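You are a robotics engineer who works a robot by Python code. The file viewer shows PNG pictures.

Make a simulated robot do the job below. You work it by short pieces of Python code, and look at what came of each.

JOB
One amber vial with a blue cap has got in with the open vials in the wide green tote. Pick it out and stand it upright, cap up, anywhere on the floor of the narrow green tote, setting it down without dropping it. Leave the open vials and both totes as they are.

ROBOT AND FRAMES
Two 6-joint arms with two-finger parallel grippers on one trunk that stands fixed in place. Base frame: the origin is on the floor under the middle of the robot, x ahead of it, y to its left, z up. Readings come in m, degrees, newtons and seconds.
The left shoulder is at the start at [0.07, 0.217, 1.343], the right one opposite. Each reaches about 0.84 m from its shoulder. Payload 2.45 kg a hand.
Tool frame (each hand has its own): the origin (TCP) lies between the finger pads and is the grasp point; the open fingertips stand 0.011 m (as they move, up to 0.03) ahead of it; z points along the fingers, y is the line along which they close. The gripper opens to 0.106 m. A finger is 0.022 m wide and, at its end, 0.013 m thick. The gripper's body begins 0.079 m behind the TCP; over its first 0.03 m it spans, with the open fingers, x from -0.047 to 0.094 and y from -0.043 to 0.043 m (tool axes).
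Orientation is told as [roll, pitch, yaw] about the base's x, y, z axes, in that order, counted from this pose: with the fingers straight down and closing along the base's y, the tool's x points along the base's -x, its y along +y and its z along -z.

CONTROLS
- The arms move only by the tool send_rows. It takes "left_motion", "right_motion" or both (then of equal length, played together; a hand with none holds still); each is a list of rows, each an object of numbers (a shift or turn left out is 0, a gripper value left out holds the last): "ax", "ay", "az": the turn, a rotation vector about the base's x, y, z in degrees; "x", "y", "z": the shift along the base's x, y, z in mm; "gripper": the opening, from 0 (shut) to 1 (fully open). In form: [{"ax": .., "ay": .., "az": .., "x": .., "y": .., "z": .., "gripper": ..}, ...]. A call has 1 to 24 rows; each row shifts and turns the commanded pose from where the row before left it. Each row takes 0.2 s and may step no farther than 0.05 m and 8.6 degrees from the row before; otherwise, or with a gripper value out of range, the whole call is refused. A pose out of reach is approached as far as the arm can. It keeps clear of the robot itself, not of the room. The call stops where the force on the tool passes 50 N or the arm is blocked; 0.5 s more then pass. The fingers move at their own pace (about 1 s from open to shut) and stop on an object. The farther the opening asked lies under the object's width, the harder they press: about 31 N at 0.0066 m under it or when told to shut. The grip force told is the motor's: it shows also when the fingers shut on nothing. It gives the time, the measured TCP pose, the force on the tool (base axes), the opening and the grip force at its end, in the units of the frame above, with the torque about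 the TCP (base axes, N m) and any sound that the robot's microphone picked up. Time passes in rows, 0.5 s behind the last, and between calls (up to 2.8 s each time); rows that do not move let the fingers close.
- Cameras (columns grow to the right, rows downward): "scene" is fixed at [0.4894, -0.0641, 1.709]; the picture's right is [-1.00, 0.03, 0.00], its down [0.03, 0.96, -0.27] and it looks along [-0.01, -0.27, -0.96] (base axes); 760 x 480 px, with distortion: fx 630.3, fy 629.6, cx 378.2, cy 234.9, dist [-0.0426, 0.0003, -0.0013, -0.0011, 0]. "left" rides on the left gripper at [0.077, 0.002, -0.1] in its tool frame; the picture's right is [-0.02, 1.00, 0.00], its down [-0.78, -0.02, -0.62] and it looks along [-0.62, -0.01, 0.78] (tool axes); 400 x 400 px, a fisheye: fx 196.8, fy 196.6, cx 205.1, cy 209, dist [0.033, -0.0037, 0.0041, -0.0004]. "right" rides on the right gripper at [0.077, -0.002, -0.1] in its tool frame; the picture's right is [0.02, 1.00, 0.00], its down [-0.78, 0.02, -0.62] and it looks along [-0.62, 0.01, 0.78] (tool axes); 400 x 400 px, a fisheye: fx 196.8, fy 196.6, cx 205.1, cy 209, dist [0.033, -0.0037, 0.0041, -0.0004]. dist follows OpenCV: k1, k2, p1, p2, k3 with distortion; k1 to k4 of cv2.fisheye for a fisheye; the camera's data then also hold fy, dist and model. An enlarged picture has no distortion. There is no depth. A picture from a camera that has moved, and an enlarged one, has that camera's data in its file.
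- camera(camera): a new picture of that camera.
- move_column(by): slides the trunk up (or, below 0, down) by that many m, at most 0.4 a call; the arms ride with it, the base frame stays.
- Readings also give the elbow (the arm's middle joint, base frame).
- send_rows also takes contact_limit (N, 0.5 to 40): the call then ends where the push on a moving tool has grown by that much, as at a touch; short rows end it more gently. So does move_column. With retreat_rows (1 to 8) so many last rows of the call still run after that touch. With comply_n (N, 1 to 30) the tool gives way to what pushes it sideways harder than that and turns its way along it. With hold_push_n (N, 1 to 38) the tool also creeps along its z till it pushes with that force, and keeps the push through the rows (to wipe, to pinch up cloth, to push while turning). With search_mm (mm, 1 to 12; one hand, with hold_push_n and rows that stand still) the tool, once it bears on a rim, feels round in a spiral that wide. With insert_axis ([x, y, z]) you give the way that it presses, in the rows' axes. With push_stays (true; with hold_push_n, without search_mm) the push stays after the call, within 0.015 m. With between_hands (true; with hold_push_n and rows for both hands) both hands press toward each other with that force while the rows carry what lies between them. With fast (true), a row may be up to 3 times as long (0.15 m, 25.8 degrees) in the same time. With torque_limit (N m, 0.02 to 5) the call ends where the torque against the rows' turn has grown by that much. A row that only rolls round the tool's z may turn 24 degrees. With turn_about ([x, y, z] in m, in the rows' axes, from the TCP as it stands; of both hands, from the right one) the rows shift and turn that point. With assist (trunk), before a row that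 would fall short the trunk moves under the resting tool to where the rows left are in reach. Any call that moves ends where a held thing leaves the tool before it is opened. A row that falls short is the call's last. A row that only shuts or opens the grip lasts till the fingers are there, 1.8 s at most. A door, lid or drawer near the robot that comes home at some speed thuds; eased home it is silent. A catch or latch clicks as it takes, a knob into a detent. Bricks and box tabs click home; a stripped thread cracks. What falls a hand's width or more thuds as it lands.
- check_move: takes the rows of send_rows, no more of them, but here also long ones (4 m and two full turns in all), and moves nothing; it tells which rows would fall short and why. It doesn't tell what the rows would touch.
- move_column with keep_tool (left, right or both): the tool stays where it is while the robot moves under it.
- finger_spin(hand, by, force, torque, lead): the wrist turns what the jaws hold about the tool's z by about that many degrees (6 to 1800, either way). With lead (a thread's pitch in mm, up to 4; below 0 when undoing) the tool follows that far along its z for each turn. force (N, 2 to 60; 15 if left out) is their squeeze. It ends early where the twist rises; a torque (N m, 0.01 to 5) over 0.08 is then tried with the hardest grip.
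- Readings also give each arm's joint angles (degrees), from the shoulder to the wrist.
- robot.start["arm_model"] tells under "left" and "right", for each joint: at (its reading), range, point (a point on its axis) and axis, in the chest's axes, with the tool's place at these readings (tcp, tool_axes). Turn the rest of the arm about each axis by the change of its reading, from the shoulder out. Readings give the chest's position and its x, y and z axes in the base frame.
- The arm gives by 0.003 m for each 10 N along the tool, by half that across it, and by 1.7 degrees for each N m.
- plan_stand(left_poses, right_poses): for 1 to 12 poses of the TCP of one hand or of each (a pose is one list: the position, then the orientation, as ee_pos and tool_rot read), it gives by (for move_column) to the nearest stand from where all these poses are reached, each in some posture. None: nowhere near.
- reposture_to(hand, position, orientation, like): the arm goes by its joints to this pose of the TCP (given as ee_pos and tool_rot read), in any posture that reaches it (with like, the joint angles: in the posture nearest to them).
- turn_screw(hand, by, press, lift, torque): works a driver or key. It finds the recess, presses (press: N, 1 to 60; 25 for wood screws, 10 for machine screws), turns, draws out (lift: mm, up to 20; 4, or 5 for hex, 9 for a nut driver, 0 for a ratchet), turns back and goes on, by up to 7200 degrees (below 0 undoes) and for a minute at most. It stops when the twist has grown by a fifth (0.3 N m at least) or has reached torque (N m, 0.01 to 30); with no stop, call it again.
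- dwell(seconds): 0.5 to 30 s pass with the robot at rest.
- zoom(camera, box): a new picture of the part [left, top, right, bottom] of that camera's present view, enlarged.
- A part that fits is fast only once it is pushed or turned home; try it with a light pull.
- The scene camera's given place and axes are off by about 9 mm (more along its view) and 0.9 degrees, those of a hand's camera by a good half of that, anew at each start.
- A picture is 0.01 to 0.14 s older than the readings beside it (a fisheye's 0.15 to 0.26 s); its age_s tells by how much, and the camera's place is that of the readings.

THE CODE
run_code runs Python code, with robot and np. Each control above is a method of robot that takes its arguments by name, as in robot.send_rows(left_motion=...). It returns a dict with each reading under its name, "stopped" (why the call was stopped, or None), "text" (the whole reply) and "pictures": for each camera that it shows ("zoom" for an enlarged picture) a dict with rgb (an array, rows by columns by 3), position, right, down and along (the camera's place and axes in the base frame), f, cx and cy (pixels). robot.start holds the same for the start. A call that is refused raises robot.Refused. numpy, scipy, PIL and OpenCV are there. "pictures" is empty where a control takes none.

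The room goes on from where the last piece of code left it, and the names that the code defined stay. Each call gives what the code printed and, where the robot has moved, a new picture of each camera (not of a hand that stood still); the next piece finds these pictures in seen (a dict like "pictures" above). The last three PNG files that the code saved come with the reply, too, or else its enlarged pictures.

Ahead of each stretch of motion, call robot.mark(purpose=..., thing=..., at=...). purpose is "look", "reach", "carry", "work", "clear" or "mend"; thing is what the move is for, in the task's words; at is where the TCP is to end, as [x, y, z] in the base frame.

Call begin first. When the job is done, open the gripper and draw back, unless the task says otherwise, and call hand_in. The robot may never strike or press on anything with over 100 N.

Request:
begin()

```text
The code runs in /workdir/runs/start0.
t: 0.0
left_ee_pos: [0.4237, 0.2167, 0.8575]
left_tool_rot: [0.0, 0.1, -0.1]
left_wrist_force: [-0.6, -0.1, -0.3]
left_wrist_torque: [0.01, 0.03, -0.01]
left_gripper_width: 0.1061
left_gripper_force: 0.0
left_joint angles: [-0.1, 0.0, 0.0, 100.6, 0.0, -100.5, 0.0]
left_elbow: [0.0979, 0.221, 1.0495]
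right_ee_pos: [0.2175, -0.2975, 0.8577]
right_tool_rot: [0.1, 0.1, 0.0]
right_wrist_force: [-0.2, -0.1, -0.2]
right_wrist_torque: [-0.02, -0.01, -0.01]
right_gripper_width: 0.106
right_gripper_force: 0.0
right_joint angles: [-46.3, 46.0, 0.0, 130.2, 30.8, -75.9, 28.6]
right_elbow: [-0.0608, -0.4333, 1.1785]
trunk travel left (down, up): [-0.816, 0.124]
chest position: [0.001, 0.0001, 1.3429]
chest axes: [[1.0, -0.0002, -0.0013], [0.0002, 1.0, 0.0007], [0.0013, -0.0007, 1.0]]
at 0 s; pictures: scene, right, left
```

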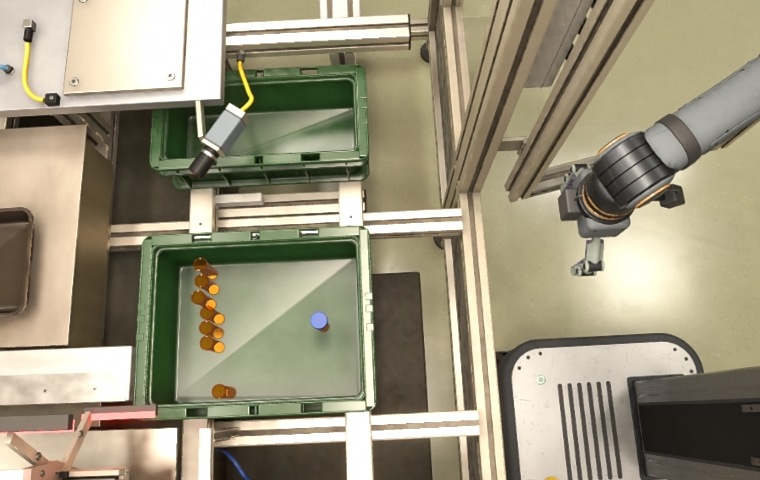

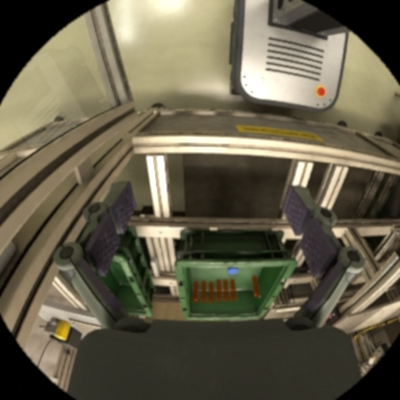

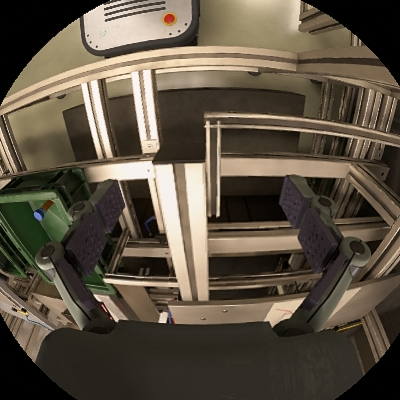

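```python
from PIL import Image
import cv2
print(robot.start.keys())
for k,v in robot.start['pictures'].items():
    print(k,{a:b for a,b in v.items() if a!='rgb'})
print(robot.start['arm_model'])
S=robot.start['pictures']
for k in S:
    im=Image.fromarray(S[k]['rgb']); im=im.resize((im.width*(2 if k=='scene' else 3),im.height*(2 if k=='scene' else 3)),Image.LANCZOS); im.save(f'{k}0.png')
```

```text
dict_keys(['stopped', 'text', 't', 'left_ee_pos', 'left_tool_rot', 'left_wrist_force', 'left_wrist_torque', 'left_gripper_width', 'left_gripper_force', 'left_joint angles', 'left_elbow', 'right_ee_pos', 'right_tool_rot', 'right_wrist_force', 'right_wrist_torque', 'right_gripper_width', 'right_gripper_force', 'right_joint angles', 'right_elbow', 'trunk travel left (down, up)', 'chest position', 'chest axes', 'pictures', 'arm_model'])
scene {'position': array([ 0.4894, -0.0641,  1.709 ]), 'right': array([-0.9996,  0.0278,  0.    ]), 'down': array([ 0.0268,  0.9619, -0.2721]), 'along': array([-0.0076, -0.272 , -0.9623]), 'f': 630.3, 'cx': 378.2, 'cy': 234.9, 'fy': 629.6, 'dist': array([-0.0426,  0.0003, -0.0013, -0.0011,  0.    ]), 'model': 'radial', 'age_s': 0.114}
right {'position': array([ 0.1418, -0.2998,  0.9592]), 'right': array([-2.110e-02,  9.998e-01,  4.000e-04]), 'down': array([0.7837, 0.0164, 0.6209]), 'along': array([ 0.6207,  0.0134, -0.7839]), 'f': 196.8, 'cx': 205.1, 'cy': 209.0, 'fy': 196.6, 'dist': array([ 0.033 , -0.0037,  0.0041, -0.0004]), 'model': 'fisheye', 'age_s': 0.174}
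left {'position': array([0.3461, 0.2187, 0.959 ]), 'right': array([2.150e-02, 9.998e-01, 5.000e-04]), 'down': array([ 0.7843, -0.0173,  0.6201]), 'along': array([ 0.62  , -0.0131, -0.7845]), 'f': 196.8, 'cx': 205.1, 'cy': 209.0, 'fy': 196.6, 'dist': array([ 0.033 , -0.0037,  0.0041, -0.0004]), 'model': 'fisheye', 'age_s': 0.182}
{'left': {'at': [-0.05, 0.0, 0.0, 100.61, 0.0, -100.54, 0.0], 'range': [[-66.0, 170.0], [-23.0, 147.0], [0.0, 0.0], [2.0, 144.0], [-164.0, 164.0], [-115.0, 55.0], [-172.0, 172.0]], 'point': [[0.0683, 0.1486, 0.0004], [0.0683, 0.2176, 0.0004], [0.0683, 0.2176, -0.0889], [0.0979, 0.2174, -0.2972], [0.2048, 0.2174, -0.3072], [0.4203, 0.2174, -0.2668], [0.4204, 0.2174, -0.3218]], 'axis': [[0.0, -1.0, 0.0007], [1.0, 0.0, 0.0003], [0.0, 0.0, 0.0], [0.0, -1.0, 0.0007], [-0.9828, -0.0001, -0.1845], [0.0, -1.0, 0.0007], [-0.0016, 0.0007, 1.0]], 'slides': [False, False, False, False, False, False, False], 'tcp': [0.4206, 0.2173, -0.4838], 'tool_axes': [[-1.0, 0.0, -0.0016], [0.0, 1.0, -0.0007], [0.0016, -0.0007, -1.0]]}, 'right': {'at': [-46.34, 46.01, 0.0, 130.17, 30.83, -75.91, 28.58], 'range': [[-66.0, 170.0], [-23.0, 147.0], [0.0, 0.0], [2.0, 144.0], [-164.0, 164.0], [-115.0, 55.0], [-172.0, 172.0]], 'point': [[0.0683, -0.1467, 0.0006], [0.0683, -0.2158, 0.0007], [0.0235, -0.28, -0.0422], [-0.0606, -0.43, -0.1635], [0.0291, -0.3984, -0.2131], [0.2159, -0.2967, -0.2663], [0.216, -0.2967, -0.3213]], 'axis': [[0.0, -1.0, 0.0007], [-0.6914, 0.0005, 0.7225], [0.0, 0.0, 0.0], [0.5198, -0.6942, 0.4979], [0.852, 0.4639, -0.2427], [0.4784, -0.8782, 0.0009], [0.001, -0.0004, -1.0]], 'slides': [False, False, False, False, False, False, False], 'tcp': [0.2161, -0.2968, -0.4833], 'tool_axes': [[-1.0, 0.0, -0.001], [0.0, 1.0, -0.0004], [0.001, -0.0004, -1.0]]}}
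at 0 s; pictures: scene0.png, right0.png, left0.png
```

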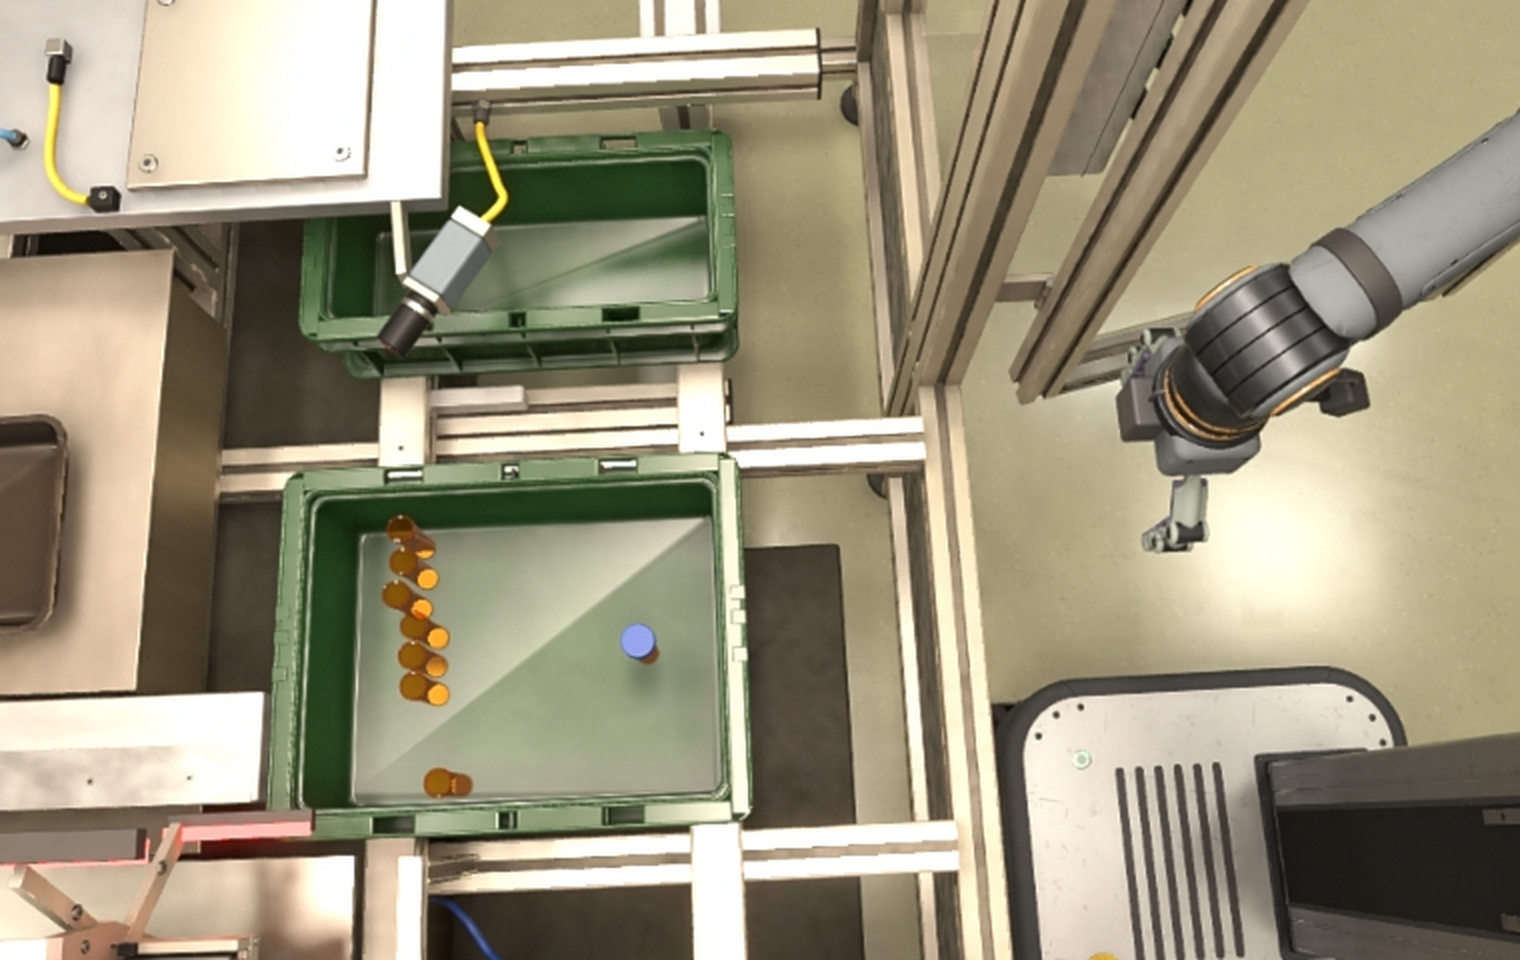

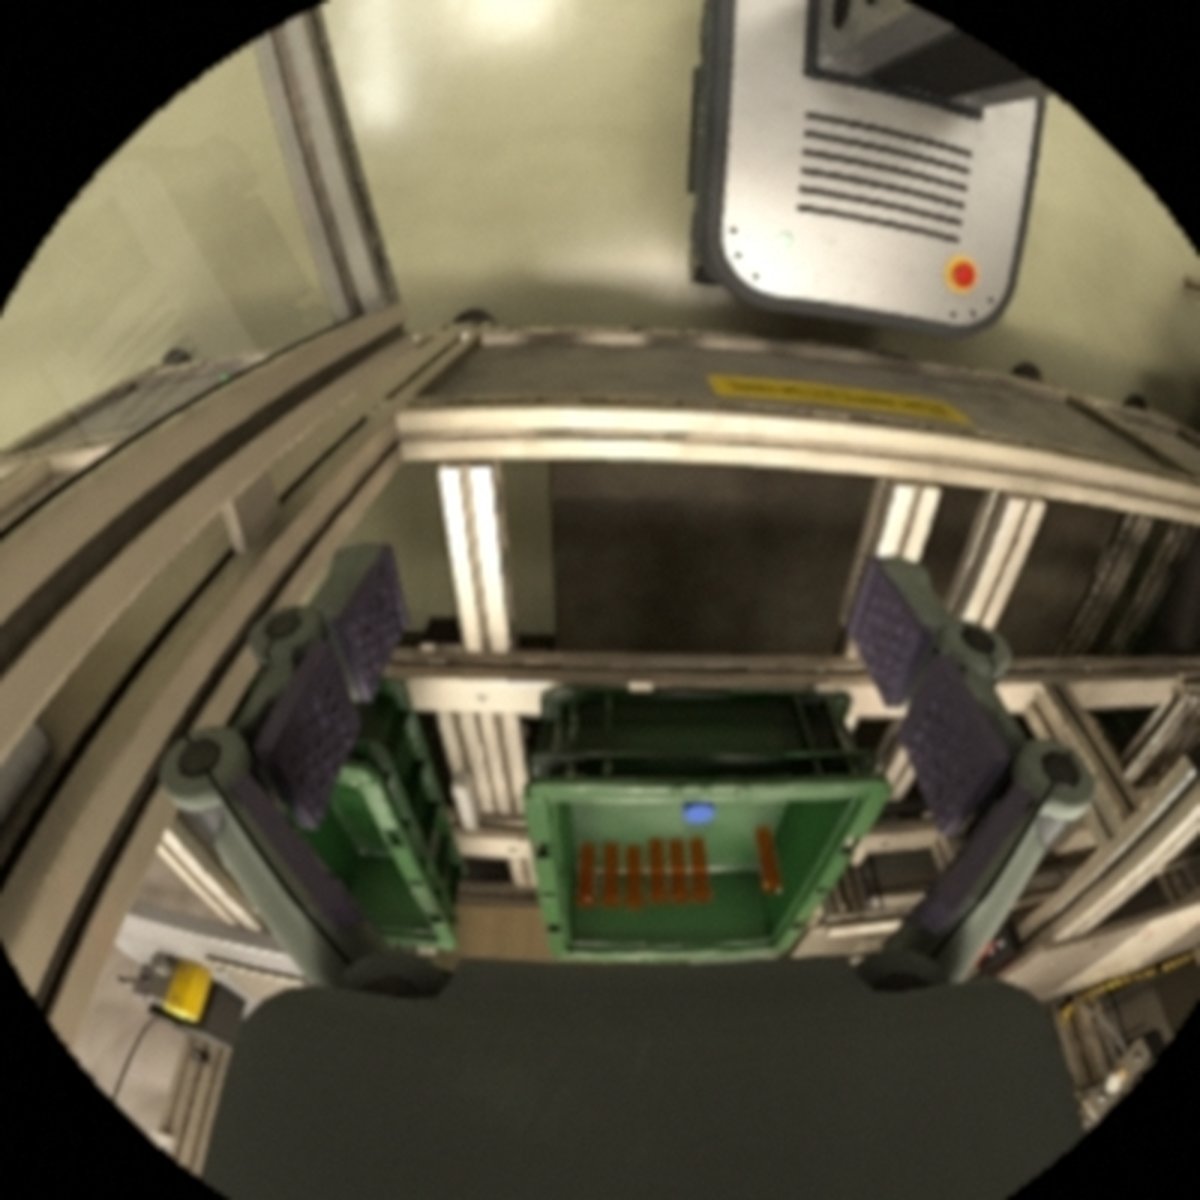

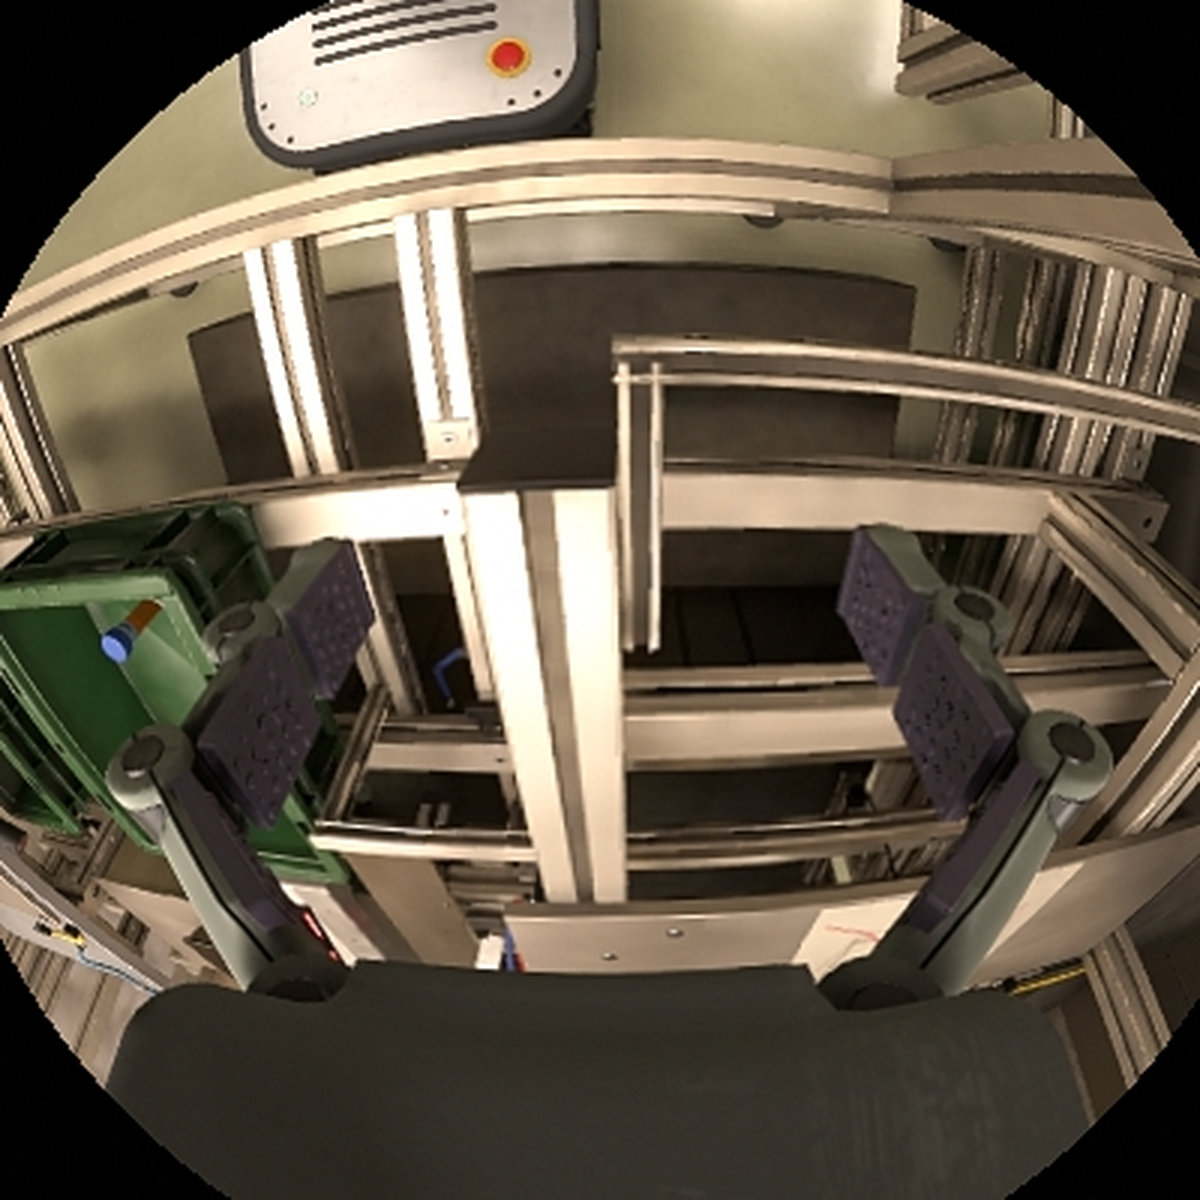

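```python
def ray(p,u,v):
    fx=p['f']; fy=p.get('fy',fx) or fx
    K=np.array([[fx,0,p['cx']],[0,fy,p['cy']],[0,0,1.]])
    pt=np.array([[[u,v]]],float)
    m=p.get('model')
    if m=='fisheye':
        x=(u-p['cx'])/fx;y=(v-p['cy'])/fy; td=np.hypot(x,y); k=p['dist']; t=td
        for _ in range(30):
            t=t-(t*(1+k[0]*t**2+k[1]*t**4+k[2]*t**6+k[3]*t**8)-td)/(1+3*k[0]*t**2+5*k[1]*t**4+7*k[2]*t**6+9*k[3]*t**8)
        c=np.array([np.sin(t)*x/td,np.sin(t)*y/td,np.cos(t)])
    elif m=='radial':
        x,y=cv2.undistortPoints(pt,K,np.array(p['dist'],float))[0,0]; c=np.array([x,y,1])
    else:
        c=np.array([(u-p['cx'])/fx,(v-p['cy'])/fy,1])
    d=c[0]*np.array(p['right'])+c[1]*np.array(p['down'])+c[2]*np.array(p['along'])
    return np.array(p['position'],float),d/np.linalg.norm(d)
def proj(p,X):
    X=np.atleast_2d(np.array(X,float))-p['position']
    c=np.stack([X@p['right'],X@p['down'],X@p['along']],1)
    fx=p['f']; fy=p.get('fy',fx) or fx; m=p.get('model')
    if m=='fisheye':
        r=np.hypot(c[:,0],c[:,1]); t=np.arctan2(r,c[:,2]); k=p['dist']
        td=t*(1+k[0]*t**2+k[1]*t**4+k[2]*t**6+k[3]*t**8)
        x=td*c[:,0]/r;y=td*c[:,1]/r
    elif m=='radial':
        x=c[:,0]/c[:,2];y=c[:,1]/c[:,2];k=p['dist'];r2=x*x+y*y;s=1+k[0]*r2+k[1]*r2**2+k[4]*r2**3
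        x,y=x*s+2*k[2]*x*y+k[3]*(r2+2*x*x), y*s+k[2]*(r2+2*y*y)+2*k[3]*x*y
    else:
        x=c[:,0]/c[:,2];y=c[:,1]/c[:,2]
    return np.stack([fx*x+p['cx'],fy*y+p['cy']],1)
def tri(*rays):
    A=np.zeros((3,3));b=np.zeros(3)
    for o,d in rays:
        M=np.eye(3)-np.outer(d,d);A+=M;b+=M@o
    X=np.linalg.solve(A,b)
    return X,[float(np.linalg.norm(np.cross(X-o,d))) for o,d in rays]
def atz(r,z):
    o,d=r;return o+d*(z-o[2])/d[2]
np.set_printoptions(precision=4,suppress=True)
Z={}
def zm(name,cam,box):
    r=robot.zoom(camera=cam,box=box); p=r['pictures']['zoom']; Z[name]=p
    Image.fromarray(p['rgb']).save(name+'.png'); print(name,p['rgb'].shape,{a:b for a,b in p.items() if a!='rgb'})
zm('s1','scene',[270,270,370,370])
zm('l1','left',[0,160,100,260])
zm('r1','right',[165,215,305,355])
```

```text
s1 (479, 760, 3) {'position': array([ 0.4894, -0.0641,  1.709 ]), 'right': array([-0.9996,  0.0278,  0.    ]), 'down': array([ 0.0268,  0.9619, -0.2721]), 'along': array([-0.0076, -0.272 , -0.9623]), 'f': 2999.0, 'cx': 657.6, 'cy': -167.3, 'age_s': 0.114}
l1 (400, 400, 3) {'position': array([0.3461, 0.2187, 0.959 ]), 'right': array([0.0215, 0.9998, 0.0005]), 'down': array([ 0.7843, -0.0173,  0.6201]), 'along': array([ 0.62  , -0.0131, -0.7845]), 'f': 378.7, 'cx': 621.4, 'cy': 196.5, 'age_s': 0.182}
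r1 (400, 400, 3) {'position': array([ 0.1418, -0.2998,  0.9592]), 'right': array([-0.0211,  0.9998,  0.0004]), 'down': array([0.7837, 0.0164, 0.6209]), 'along': array([ 0.6207,  0.0134, -0.7839]), 'f': 415.3, 'cx': 110.5, 'cy': -12.9, 'age_s': 0.174}
at 0 s; pictures: s1.png, l1.png, r1.png
```

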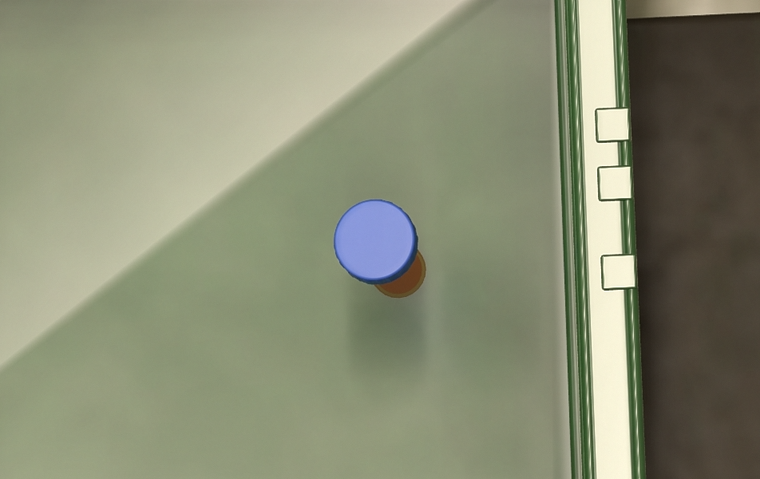

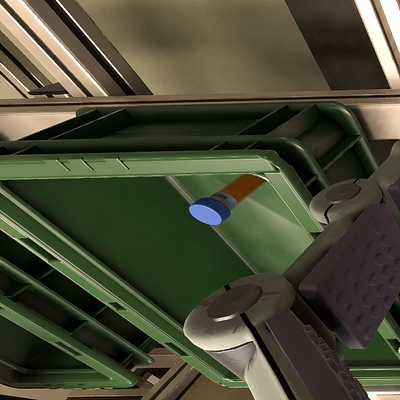

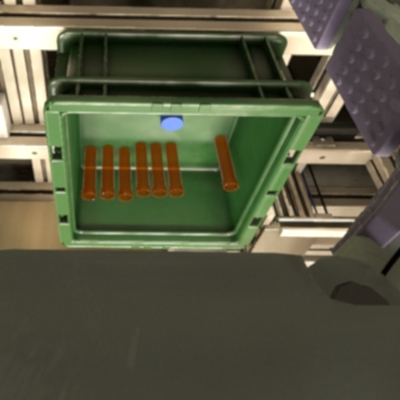

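```python
rs=ray(Z['s1'],375.5,239.5); rl=ray(Z['l1'],205.5,214); rr=ray(Z['r1'],172,124.5)
print(tri(rs,rl,rr),tri(rs,rl),tri(rs,rr),tri(rl,rr))
zm('s2','scene',[130,40,390,205])
zm('s3','scene',[110,215,410,425])
zm('r2','right',[80,205,200,325])
```

```text
(array([ 0.5874, -0.2139,  0.6655]), [0.0039576440061037145, 0.004277570899724217, 0.001118551474075051]) (array([ 0.5868, -0.2125,  0.667 ]), [0.003999419245810219, 0.003999419245810355]) (array([ 0.5835, -0.215 ,  0.6676]), [0.0007194378815169706, 0.0007194378815170941]) (array([ 0.5921, -0.2144,  0.6634]), [0.0010317403721865283, 0.0010317403721864084])
s2 (479, 760, 3) {'position': array([ 0.4894, -0.0641,  1.709 ]), 'right': array([-0.9996,  0.0278,  0.    ]), 'down': array([ 0.0268,  0.9619, -0.2721]), 'along': array([-0.0076, -0.272 , -0.9623]), 'f': 1810.1, 'cx': 722.3, 'cy': 564.9, 'age_s': 0.114}
s3 (479, 760, 3) {'position': array([ 0.4894, -0.0641,  1.709 ]), 'right': array([-0.9996,  0.0278,  0.    ]), 'down': array([ 0.0268,  0.9619, -0.2721]), 'along': array([-0.0076, -0.272 , -0.9623]), 'f': 1419.3, 'cx': 649.3, 'cy': 44.8, 'age_s': 0.114}
r2 (400, 400, 3) {'position': array([ 0.1418, -0.2998,  0.9592]), 'right': array([-0.0211,  0.9998,  0.0004]), 'down': array([0.7837, 0.0164, 0.6209]), 'along': array([ 0.6207,  0.0134, -0.7839]), 'f': 497.4, 'cx': 412.8, 'cy': 13.8, 'age_s': 0.174}
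at 0 s; pictures: s2.png, s3.png, r2.png
```

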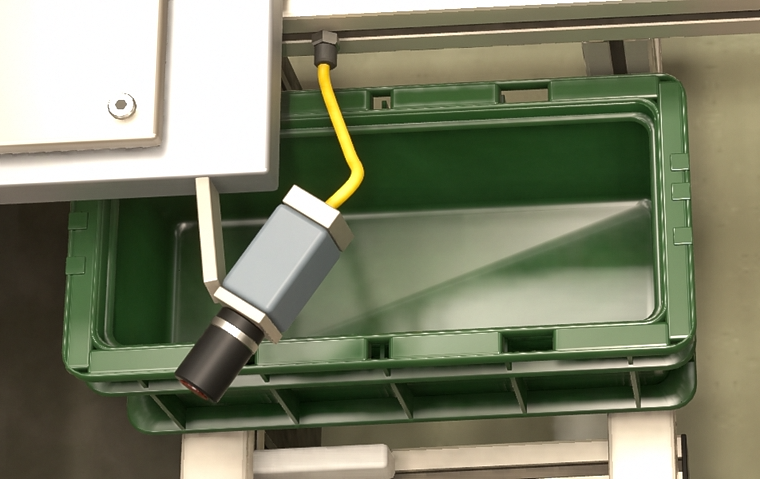

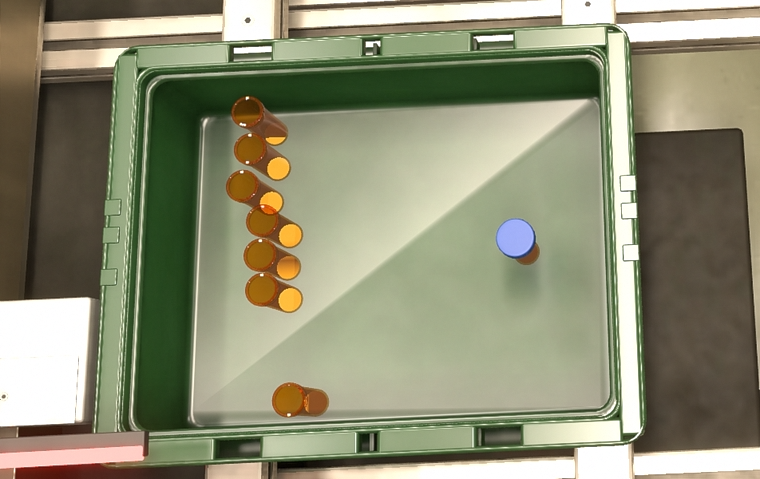

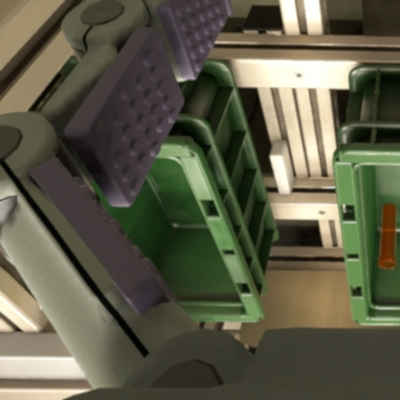

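```python
def T(*a):
    rs=[ray(Z[n] if n in Z else S[n],u,v) for n,u,v in a]
    X,e=tri(*rs); return X,np.round(e,4)
print('wide near -y',T(('s3',628,28),('r1',47,100)))
print('wide near +y',T(('s3',643,439),('r1',321,103),('l1',277,151)))
print('wide far -y',T(('s3',120,52),('r1',62,246)))
print('narrow near +y',T(('s2',691,350),('r2',192,139)))
print('narrow far +y',T(('s2',66,373),('r2',261,320)))
print('narrow slot',T(('s2',528,341),('r2',210,208)))
print('narrow slot2',T(('s2',377,349),('r2',229,252)))
print('rail hole',T(('s3',588,4),('r2',300,75)))
print('rail hole2',T(('s3',248,20),('r2',322,212)))
print('vial top',T(('s3',289,399),('r1',230.5,186.5)))
print('vial bot',T(('s3',315,402),('r1',221,139)))
print('vial top',T(('s3',248,112),('r1',89,196)))
print('vial bot',T(('s3',275,132),('r1',91,149)))
zm('s4','scene',[380,0,760,240])
zm('r3','right',[0,240,130,370])
zm('l2','left',[0,250,100,350])
```

```text
wide near -y (array([ 0.4967, -0.3598,  0.6993]), array([0.0029, 0.0029]))
wide near +y (array([ 0.4994, -0.0691,  0.6933]), array([0.0058, 0.0037, 0.0045]))
wide far -y (array([ 0.8733, -0.3584,  0.6972]), array([0.0028, 0.0028]))
narrow near +y (array([ 0.4969, -0.4852,  0.6903]), array([0.0024, 0.0024]))
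narrow far +y (array([ 0.8721, -0.4835,  0.6942]), array([0.0017, 0.0017]))
narrow slot (array([ 0.5947, -0.4903,  0.6977]), array([0.0027, 0.0027]))
narrow slot2 (array([ 0.6855, -0.4897,  0.696 ]), array([0.0014, 0.0014]))
rail hole (array([ 0.5305, -0.4167,  0.5793]), array([0.0033, 0.0033]))
rail hole2 (array([ 0.815 , -0.4163,  0.5735]), array([0.0004, 0.0004]))
vial top (array([ 0.7478, -0.1068,  0.6612]), array([0.0032, 0.0032]))
vial bot (array([ 0.7461, -0.1061,  0.5853]), array([0.0024, 0.0024]))
vial top (array([ 0.787 , -0.3177,  0.6593]), array([0.0013, 0.0013]))
vial bot (array([ 0.786 , -0.3181,  0.5826]), array([0.0006, 0.0006]))
s4 (479, 760, 3) {'position': array([ 0.4894, -0.0641,  1.709 ]), 'right': array([-0.9996,  0.0278,  0.    ]), 'down': array([ 0.0268,  0.9619, -0.2721]), 'along': array([-0.0076, -0.272 , -0.9623]), 'f': 1228.6, 'cx': -3.1, 'cy': 468.1, 'age_s': 0.114}
r3 (400, 400, 3) {'position': array([ 0.1418, -0.2998,  0.9592]), 'right': array([-0.0211,  0.9998,  0.0004]), 'down': array([0.7837, 0.0164, 0.6209]), 'along': array([ 0.6207,  0.0134, -0.7839]), 'f': 202.3, 'cx': 433.5, 'cy': -33.9, 'age_s': 0.174}
l2 (400, 400, 3) {'position': array([0.3461, 0.2187, 0.959 ]), 'right': array([0.0215, 0.9998, 0.0005]), 'down': array([ 0.7843, -0.0173,  0.6201]), 'along': array([ 0.62  , -0.0131, -0.7845]), 'f': 209.1, 'cx': 448.2, 'cy': -48.7, 'age_s': 0.182}
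at 0 s; pictures: s4.png, r3.png, l2.png
```

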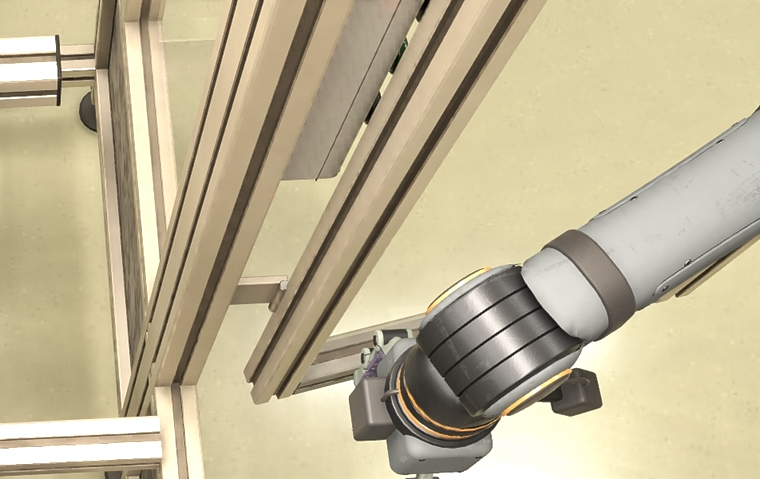

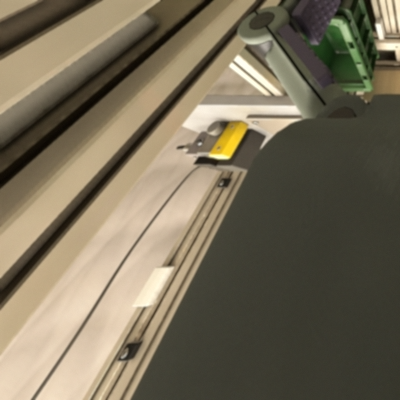

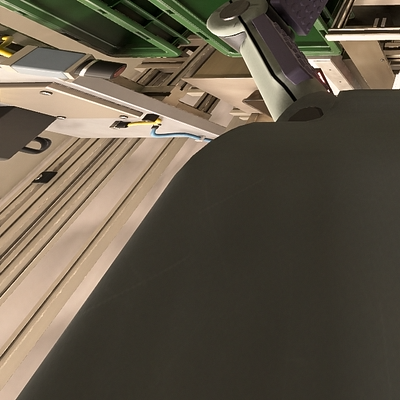

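```python
zm('r4','right',[80,80,200,200])
zm('l3','left',[0,235,50,285])
zm('s5','scene',[400,120,560,260])
```

```text
r4 (400, 400, 3) {'position': array([ 0.1418, -0.2998,  0.9592]), 'right': array([-0.0211,  0.9998,  0.0004]), 'down': array([0.7837, 0.0164, 0.6209]), 'along': array([ 0.6207,  0.0134, -0.7839]), 'f': 475.1, 'cx': 410.4, 'cy': 421.6, 'age_s': 0.174}
l3 (400, 400, 3) {'position': array([0.3461, 0.2187, 0.959 ]), 'right': array([0.0215, 0.9998, 0.0005]), 'down': array([ 0.7843, -0.0173,  0.6201]), 'along': array([ 0.62  , -0.0131, -0.7845]), 'f': 546.4, 'cx': 936.8, 'cy': -19.0, 'age_s': 0.182}
s5 (479, 760, 3) {'position': array([ 0.4894, -0.0641,  1.709 ]), 'right': array([-0.9996,  0.0278,  0.    ]), 'down': array([ 0.0268,  0.9619, -0.2721]), 'along': array([-0.0076, -0.272 , -0.9623]), 'f': 2144.0, 'cx': 31.8, 'cy': 392.8, 'age_s': 0.114}
at 0 s; pictures: r4.png, l3.png, s5.png
```

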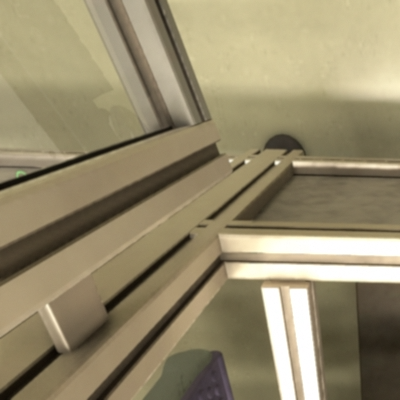

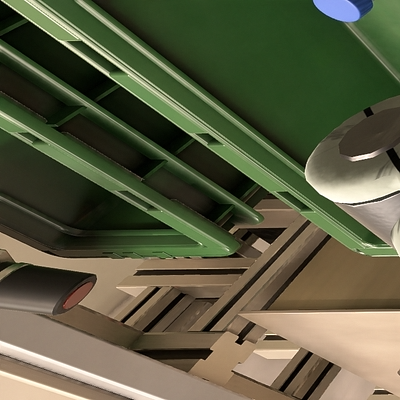

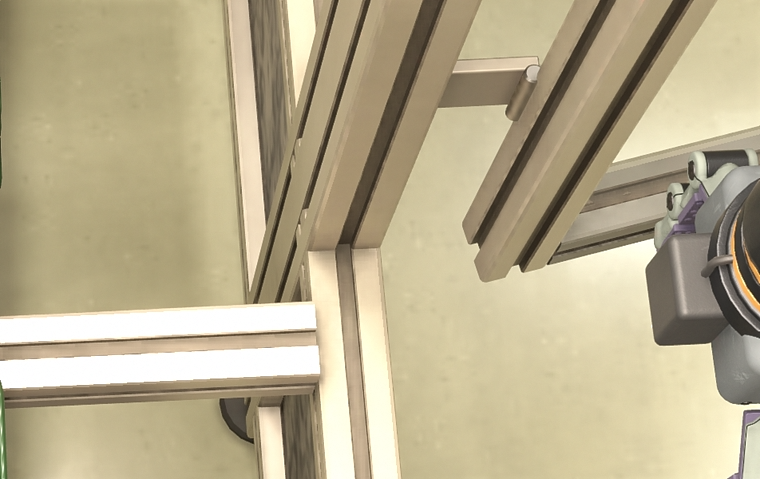

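```python
print('post near',T(('s5',381,248),('r4',220,234)))
print('post far',T(('s5',308,251),('r4',227,278)))
print('door corner',T(('s5',484,282),('r4',230,157)))
print('door corner2',T(('s5',546,266),('r4',212,122)))
print('hinge top',T(('s5',532,72),('r4',44,310)))
print('lens',T(('s2',193,390),('l3',76,295)))
print('lens',T(('s2',193,390),('l2',120,71)))
print('blackcube',T(('scene',52,99),('l2',151,118)))
zm('l4','left',[0,260,70,330])
zm('s6','scene',[0,0,300,190])
zm('l5','left',[0,180,200,380])
```

```text
post near (array([ 0.2753, -0.4715,  0.5306]), array([0.0072, 0.0072]))
post far (array([ 0.317 , -0.4741,  0.526 ]), array([0.0056, 0.0056]))
door corner (array([ 0.2158, -0.4507,  0.5266]), array([0.0068, 0.0068]))
door corner2 (array([ 0.1878, -0.4481,  0.5596]), array([0.007, 0.007]))
hinge top (array([ 0.2404, -0.4793,  0.7534]), array([0.0094, 0.0094]))
lens (array([ 0.7683, -0.4326,  0.7842]), array([0.0002, 0.0002]))
lens (array([ 0.769 , -0.4329,  0.783 ]), array([0.0006, 0.0006]))
blackcube (array([ 1.0014, -0.5625,  0.8021]), array([0., 0.]))
l4 (400, 400, 3) {'position': array([0.3461, 0.2187, 0.959 ]), 'right': array([0.0215, 0.9998, 0.0005]), 'down': array([ 0.7843, -0.0173,  0.6201]), 'along': array([ 0.62  , -0.0131, -0.7845]), 'f': 218.2, 'cx': 467.8, 'cy': -68.2, 'age_s': 0.182}
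s6 (479, 760, 3) {'position': array([ 0.4894, -0.0641,  1.709 ]), 'right': array([-0.9996,  0.0278,  0.    ]), 'down': array([ 0.0268,  0.9619, -0.2721]), 'along': array([-0.0076, -0.272 , -0.9623]), 'f': 1552.5, 'cx': 951.0, 'cy': 589.7, 'age_s': 0.114}
l5 (400, 400, 3) {'position': array([0.3461, 0.2187, 0.959 ]), 'right': array([0.0215, 0.9998, 0.0005]), 'down': array([ 0.7843, -0.0173,  0.6201]), 'along': array([ 0.62  , -0.0131, -0.7845]), 'f': 168.6, 'cx': 361.5, 'cy': 38.1, 'age_s': 0.182}
at 0 s; pictures: l4.png, s6.png, l5.png
```

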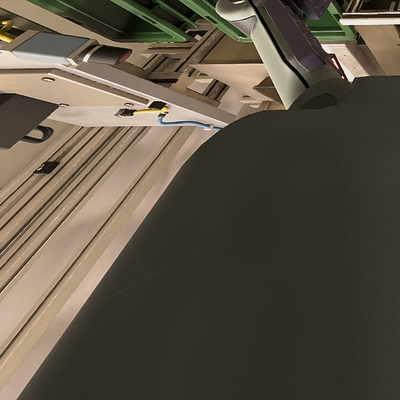

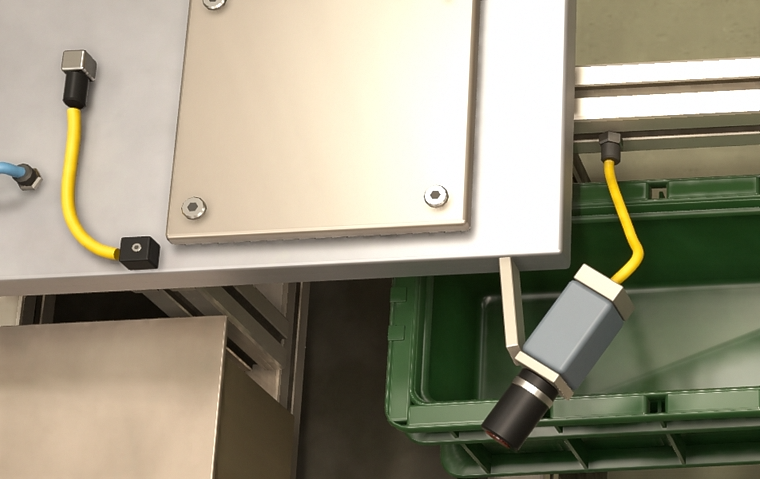

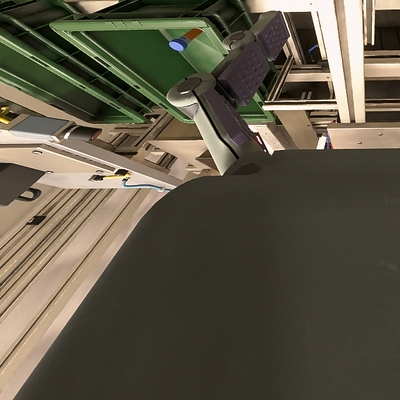

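```python
zm('r5','right',[35,305,85,355])
zm('l6','left',[0,265,35,310])
zm('s7','scene',[200,0,480,170])
print(T(('l4',57,105),('r3',265,135)))
print(T(('l4',42,135),('r3',200,160)))
```

```text
r5 (400, 400, 3) {'position': array([ 0.1418, -0.2998,  0.9592]), 'right': array([-0.0211,  0.9998,  0.0004]), 'down': array([0.7837, 0.0164, 0.6209]), 'along': array([ 0.6207,  0.0134, -0.7839]), 'f': 555.1, 'cx': 817.5, 'cy': -318.7, 'age_s': 0.174}
l6 (400, 400, 3) {'position': array([0.3461, 0.2187, 0.959 ]), 'right': array([0.0215, 0.9998, 0.0005]), 'down': array([ 0.7843, -0.0173,  0.6201]), 'along': array([ 0.62  , -0.0131, -0.7845]), 'f': 603.8, 'cx': 1104.2, 'cy': -188.5, 'age_s': 0.182}
s7 (479, 760, 3) {'position': array([ 0.4894, -0.0641,  1.709 ]), 'right': array([-0.9996,  0.0278,  0.    ]), 'down': array([ 0.0268,  0.9619, -0.2721]), 'along': array([-0.0076, -0.272 , -0.9623]), 'f': 1698.3, 'cx': 483.4, 'cy': 646.1, 'age_s': 0.114}
(array([ 1.0128, -0.8421,  0.7882]), array([0.008, 0.008]))
(array([ 1.3106, -1.2413,  0.8032]), array([0.0024, 0.0024]))
at 0 s; pictures: r5.png, l6.png, s7.png
```

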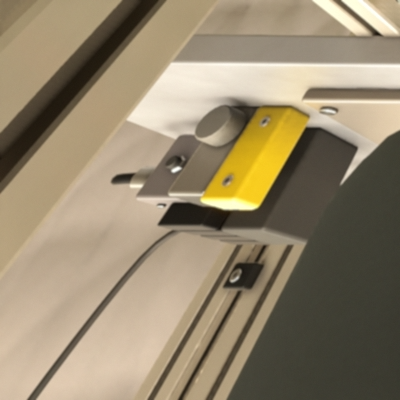

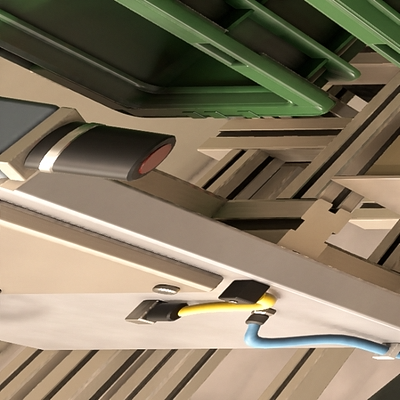

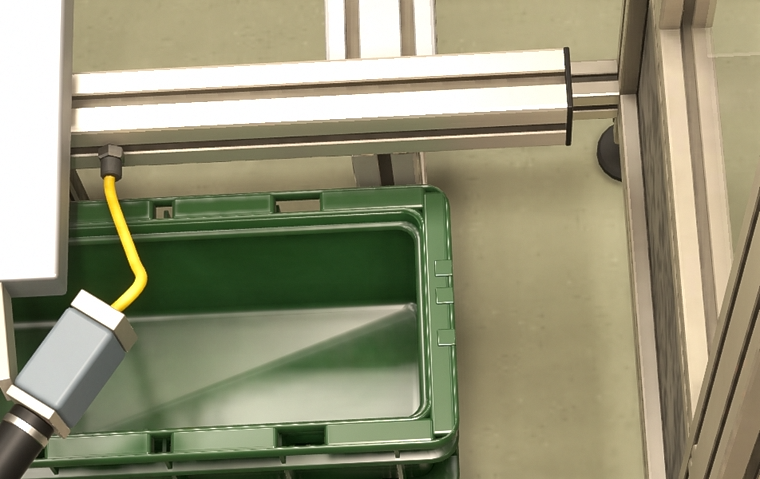

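```python
def A(n,u,v,z): return atz(ray(Z[n] if n in Z else S[n],u,v),z)
for nm,a in dict(n_in_near_py=('s2',655,322,.695),n_in_near_my=('s2',652,115,.68),n_lip_near_my=('s2',660,98,.695),n_out_near_my=('s2',685,76,.695),n_out_near_py=('s2',695,352,.695),n_floor_near_my=('s2',650,201,.582),n_floor_far_my=('s2',176,223,.582),
  cam_back=('s2',353,237,.82),cable=('s2',361,172,.82),plug=('s2',325,40,.76),beam_end_py=('s7',570,106,.77),beam_end_my=('s7',567,48,.77),plate=('s2',279,172,.79),
  w_in_near_my=('s3',603,57,.68),w_in_near_py=('s3',612,410,.68),w_lip_near_py=('s3',618,417,.695),w_floor_near_my=('s3',598,99,.582),vialbot=('s1',398,270,.582)).items():
    print(nm,A(*a))
# post edges
for u,v in [(481,0),(400,0),(308,251),(381,248)]:
    o,d=ray(Z['s5'],u,v); 
    print(u,v,[ (o+d*(y-o[1])/d[1]).round(3) for y in(-0.46,-0.475)])
from scipy.spatial.transform import Rotation as R
AM=robot.start['arm_model']['right']
def fk(q,chest=np.array([0.001,0,1.3429])):
    P=[np.array(p,float) for p in AM['point']]+[np.array(AM['tcp'])]; Ax=[np.array(a,float) for a in AM['axis']]; M=np.array(AM['tool_axes']).T
    for i in range(7):
        if np.linalg.norm(Ax[i])<.5: continue
        Rm=R.from_rotvec(Ax[i]/np.linalg.norm(Ax[i])*np.radians(q[i]-AM['at'][i])).as_matrix()
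        for j in range(i+1,8): P[j]=P[i]+Rm@(P[j]-P[i])
        for j in range(i+1,7): Ax[j]=Rm@Ax[j]
        M=Rm@M
    return np.array(P)+chest,M
from scipy.optimize import least_squares
R0=np.diag([-1.,1,-1])
def ik(pos,rpy,q0,chest=np.array([0.001,0,1.3429])):
    Rt=R.from_euler('xyz',rpy,degrees=True).as_matrix()@R0
    idx=[0,1,3,4,5,6]; lo=np.array(AM['range'])[idx,0];hi=np.array(AM['range'])[idx,1]
    def f(x):
        q=np.zeros(7);q[idx]=x;P,M=fk(q,chest)
        return np.r_[P[-1]-pos,0.3*R.from_matrix(M@Rt.T).as_rotvec()]
    s=least_squares(f,np.clip(np.array(q0)[idx],lo+.01,hi-.01),bounds=(lo,hi),x_scale=50)
    q=np.zeros(7);q[idx]=s.x;return q,np.linalg.norm(s.fun)
q0=AM['at']
for dz in (0,-.05,-.1,-.15,-.2):
  ch=np.array([0.001,0,1.3429+dz])
  for pos in ([.587,-.214,.65],[.59,-.575,.65],[.59,-.575,.80]):
    q,e=ik(np.array(pos),[0,0,0],q0,ch);P,M=fk(q,ch);print(dz,pos,q.round(0),round(e,4),'elbow',P[3],'wrist',P[5])
print(robot.plan_stand(right_poses=[[.587,-.214,.65,0,0,0],[.59,-.575,.65,0,0,0],[.59,-.575,.8,0,0,0]])['text'])
```

```text
n_in_near_py [ 0.5178 -0.5045  0.695 ]
n_in_near_my [ 0.5176 -0.6532  0.68  ]
n_lip_near_my [ 0.512  -0.6564  0.695 ]
n_out_near_my [ 0.496  -0.6715  0.695 ]
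n_out_near_py [ 0.4941 -0.4843  0.695 ]
n_floor_near_my [ 0.5229 -0.6434  0.582 ]
n_floor_far_my [ 0.847  -0.6358  0.582 ]
cam_back [ 0.6759 -0.5041  0.82  ]
cable [ 0.6726 -0.5428  0.82  ]
plug [ 0.7086 -0.6625  0.76  ]
beam_end_py [ 0.4175 -0.6822  0.77  ]
beam_end_my [ 0.4176 -0.7245  0.77  ]
plate [ 0.7248 -0.5602  0.79  ]
w_in_near_my [ 0.5163 -0.3464  0.68  ]
w_in_near_py [ 0.5149 -0.0892  0.68  ]
w_lip_near_py [ 0.5105 -0.0841  0.695 ]
w_floor_near_my [ 0.5236 -0.3379  0.582 ]
vialbot [ 0.5826 -0.215   0.582 ]
481 0 [array([ 0.291, -0.46 ,  0.892]), array([ 0.283, -0.475,  0.862])]
400 0 [array([ 0.325, -0.46 ,  0.894]), array([ 0.319, -0.475,  0.864])]
308 251 [array([ 0.325, -0.46 ,  0.583]), array([ 0.318, -0.475,  0.54 ])]
381 248 [array([ 0.284, -0.46 ,  0.585]), array([ 0.277, -0.475,  0.542])]
0 [0.587, -0.214, 0.65] [ 40.  -0.   0.  11.  -0. -45.   0.] 0.0724 elbow [ 0.2846 -0.215   1.136 ] wrist [ 0.5177 -0.2142  0.9114]
0 [0.59, -0.575, 0.65] [ 39.  26.   0.  11.  24. -44. -31.] 0.1504 elbow [ 0.2598 -0.3472  1.1541] wrist [ 0.466  -0.4894  0.9491]
0 [0.59, -0.575, 0.8] [ 50.  30.   0.  11.  20. -59. -32.] 0.0759 elbow [ 0.2857 -0.365   1.2009] wrist [ 0.5199 -0.5266  1.0465]
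-0.05 [0.587, -0.214, 0.65] [ 44.  -0.   0.  11.  -0. -51.   0.] 0.0423 elbow [ 0.2974 -0.215   1.1001] wrist [ 0.5443 -0.2141  0.8908]
-0.05 [0.59, -0.575, 0.65] [ 42.  27.   0.  11.  23. -48. -32.] 0.1228 elbow [ 0.2686 -0.3532  1.118 ] wrist [ 0.4843 -0.502   0.9279]
-0.05 [0.59, -0.575, 0.8] [ 54.  31.   0.  11.  19. -65. -33.] 0.0568 elbow [ 0.2934 -0.3704  1.1698] wrist [ 0.536  -0.5377  1.0358]
-0.1 [0.587, -0.214, 0.65] [ 48.  -0.   0.  11.  -0. -57.   0.] 0.0151 elbow [ 0.3103 -0.2149  1.0664] wrist [ 0.5711 -0.214   0.8747]
-0.1 [0.59, -0.575, 0.65] [ 46.  29.   0.  11.  22. -54. -32.] 0.0979 elbow [ 0.2773 -0.3592  1.0836] wrist [ 0.5024 -0.5145  0.9104]
-0.1 [0.59, -0.575, 0.8] [ 59.  32.   0.  11.  16. -70. -33.] 0.0408 elbow [ 0.3003 -0.3751  1.1401] wrist [ 0.5503 -0.5476  1.0282]
-0.15 [0.587, -0.214, 0.65] [ 41.  -0.   0.  32.  -0. -73.   0.] 0.0 elbow [ 0.287  -0.2149  0.9885] wrist [ 0.587 -0.214  0.867]
-0.15 [0.59, -0.575, 0.65] [ 50.  30.   0.  11.  20. -59. -32.] 0.0759 elbow [ 0.2857 -0.365   1.0509] wrist [ 0.5199 -0.5266  0.8965]
-0.15 [0.59, -0.575, 0.8] [ 64.  33.   0.  11.  14. -76. -33.] 0.0279 elbow [ 0.3061 -0.3791  1.1116] wrist [ 0.5624 -0.5559  1.023 ]
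-0.2 [0.587, -0.214, 0.65] [ 36.  -0.   0.  50.  -0. -86.   0.] 0.0 elbow [ 0.2676 -0.2148  0.9197] wrist [ 0.587 -0.214  0.867]
-0.2 [0.59, -0.575, 0.65] [ 54.  31.   0.  11.  19. -65. -33.] 0.0568 elbow [ 0.2934 -0.3704  1.0198] wrist [ 0.536  -0.5377  0.8858]
-0.2 [0.59, -0.575, 0.8] [ 69.  34.   0.  11.  11. -82. -34.] 0.0182 elbow [ 0.3106 -0.3822  1.0841] wrist [ 0.5717 -0.5623  1.0198]
by: None
at 0 s; pictures: scene
```

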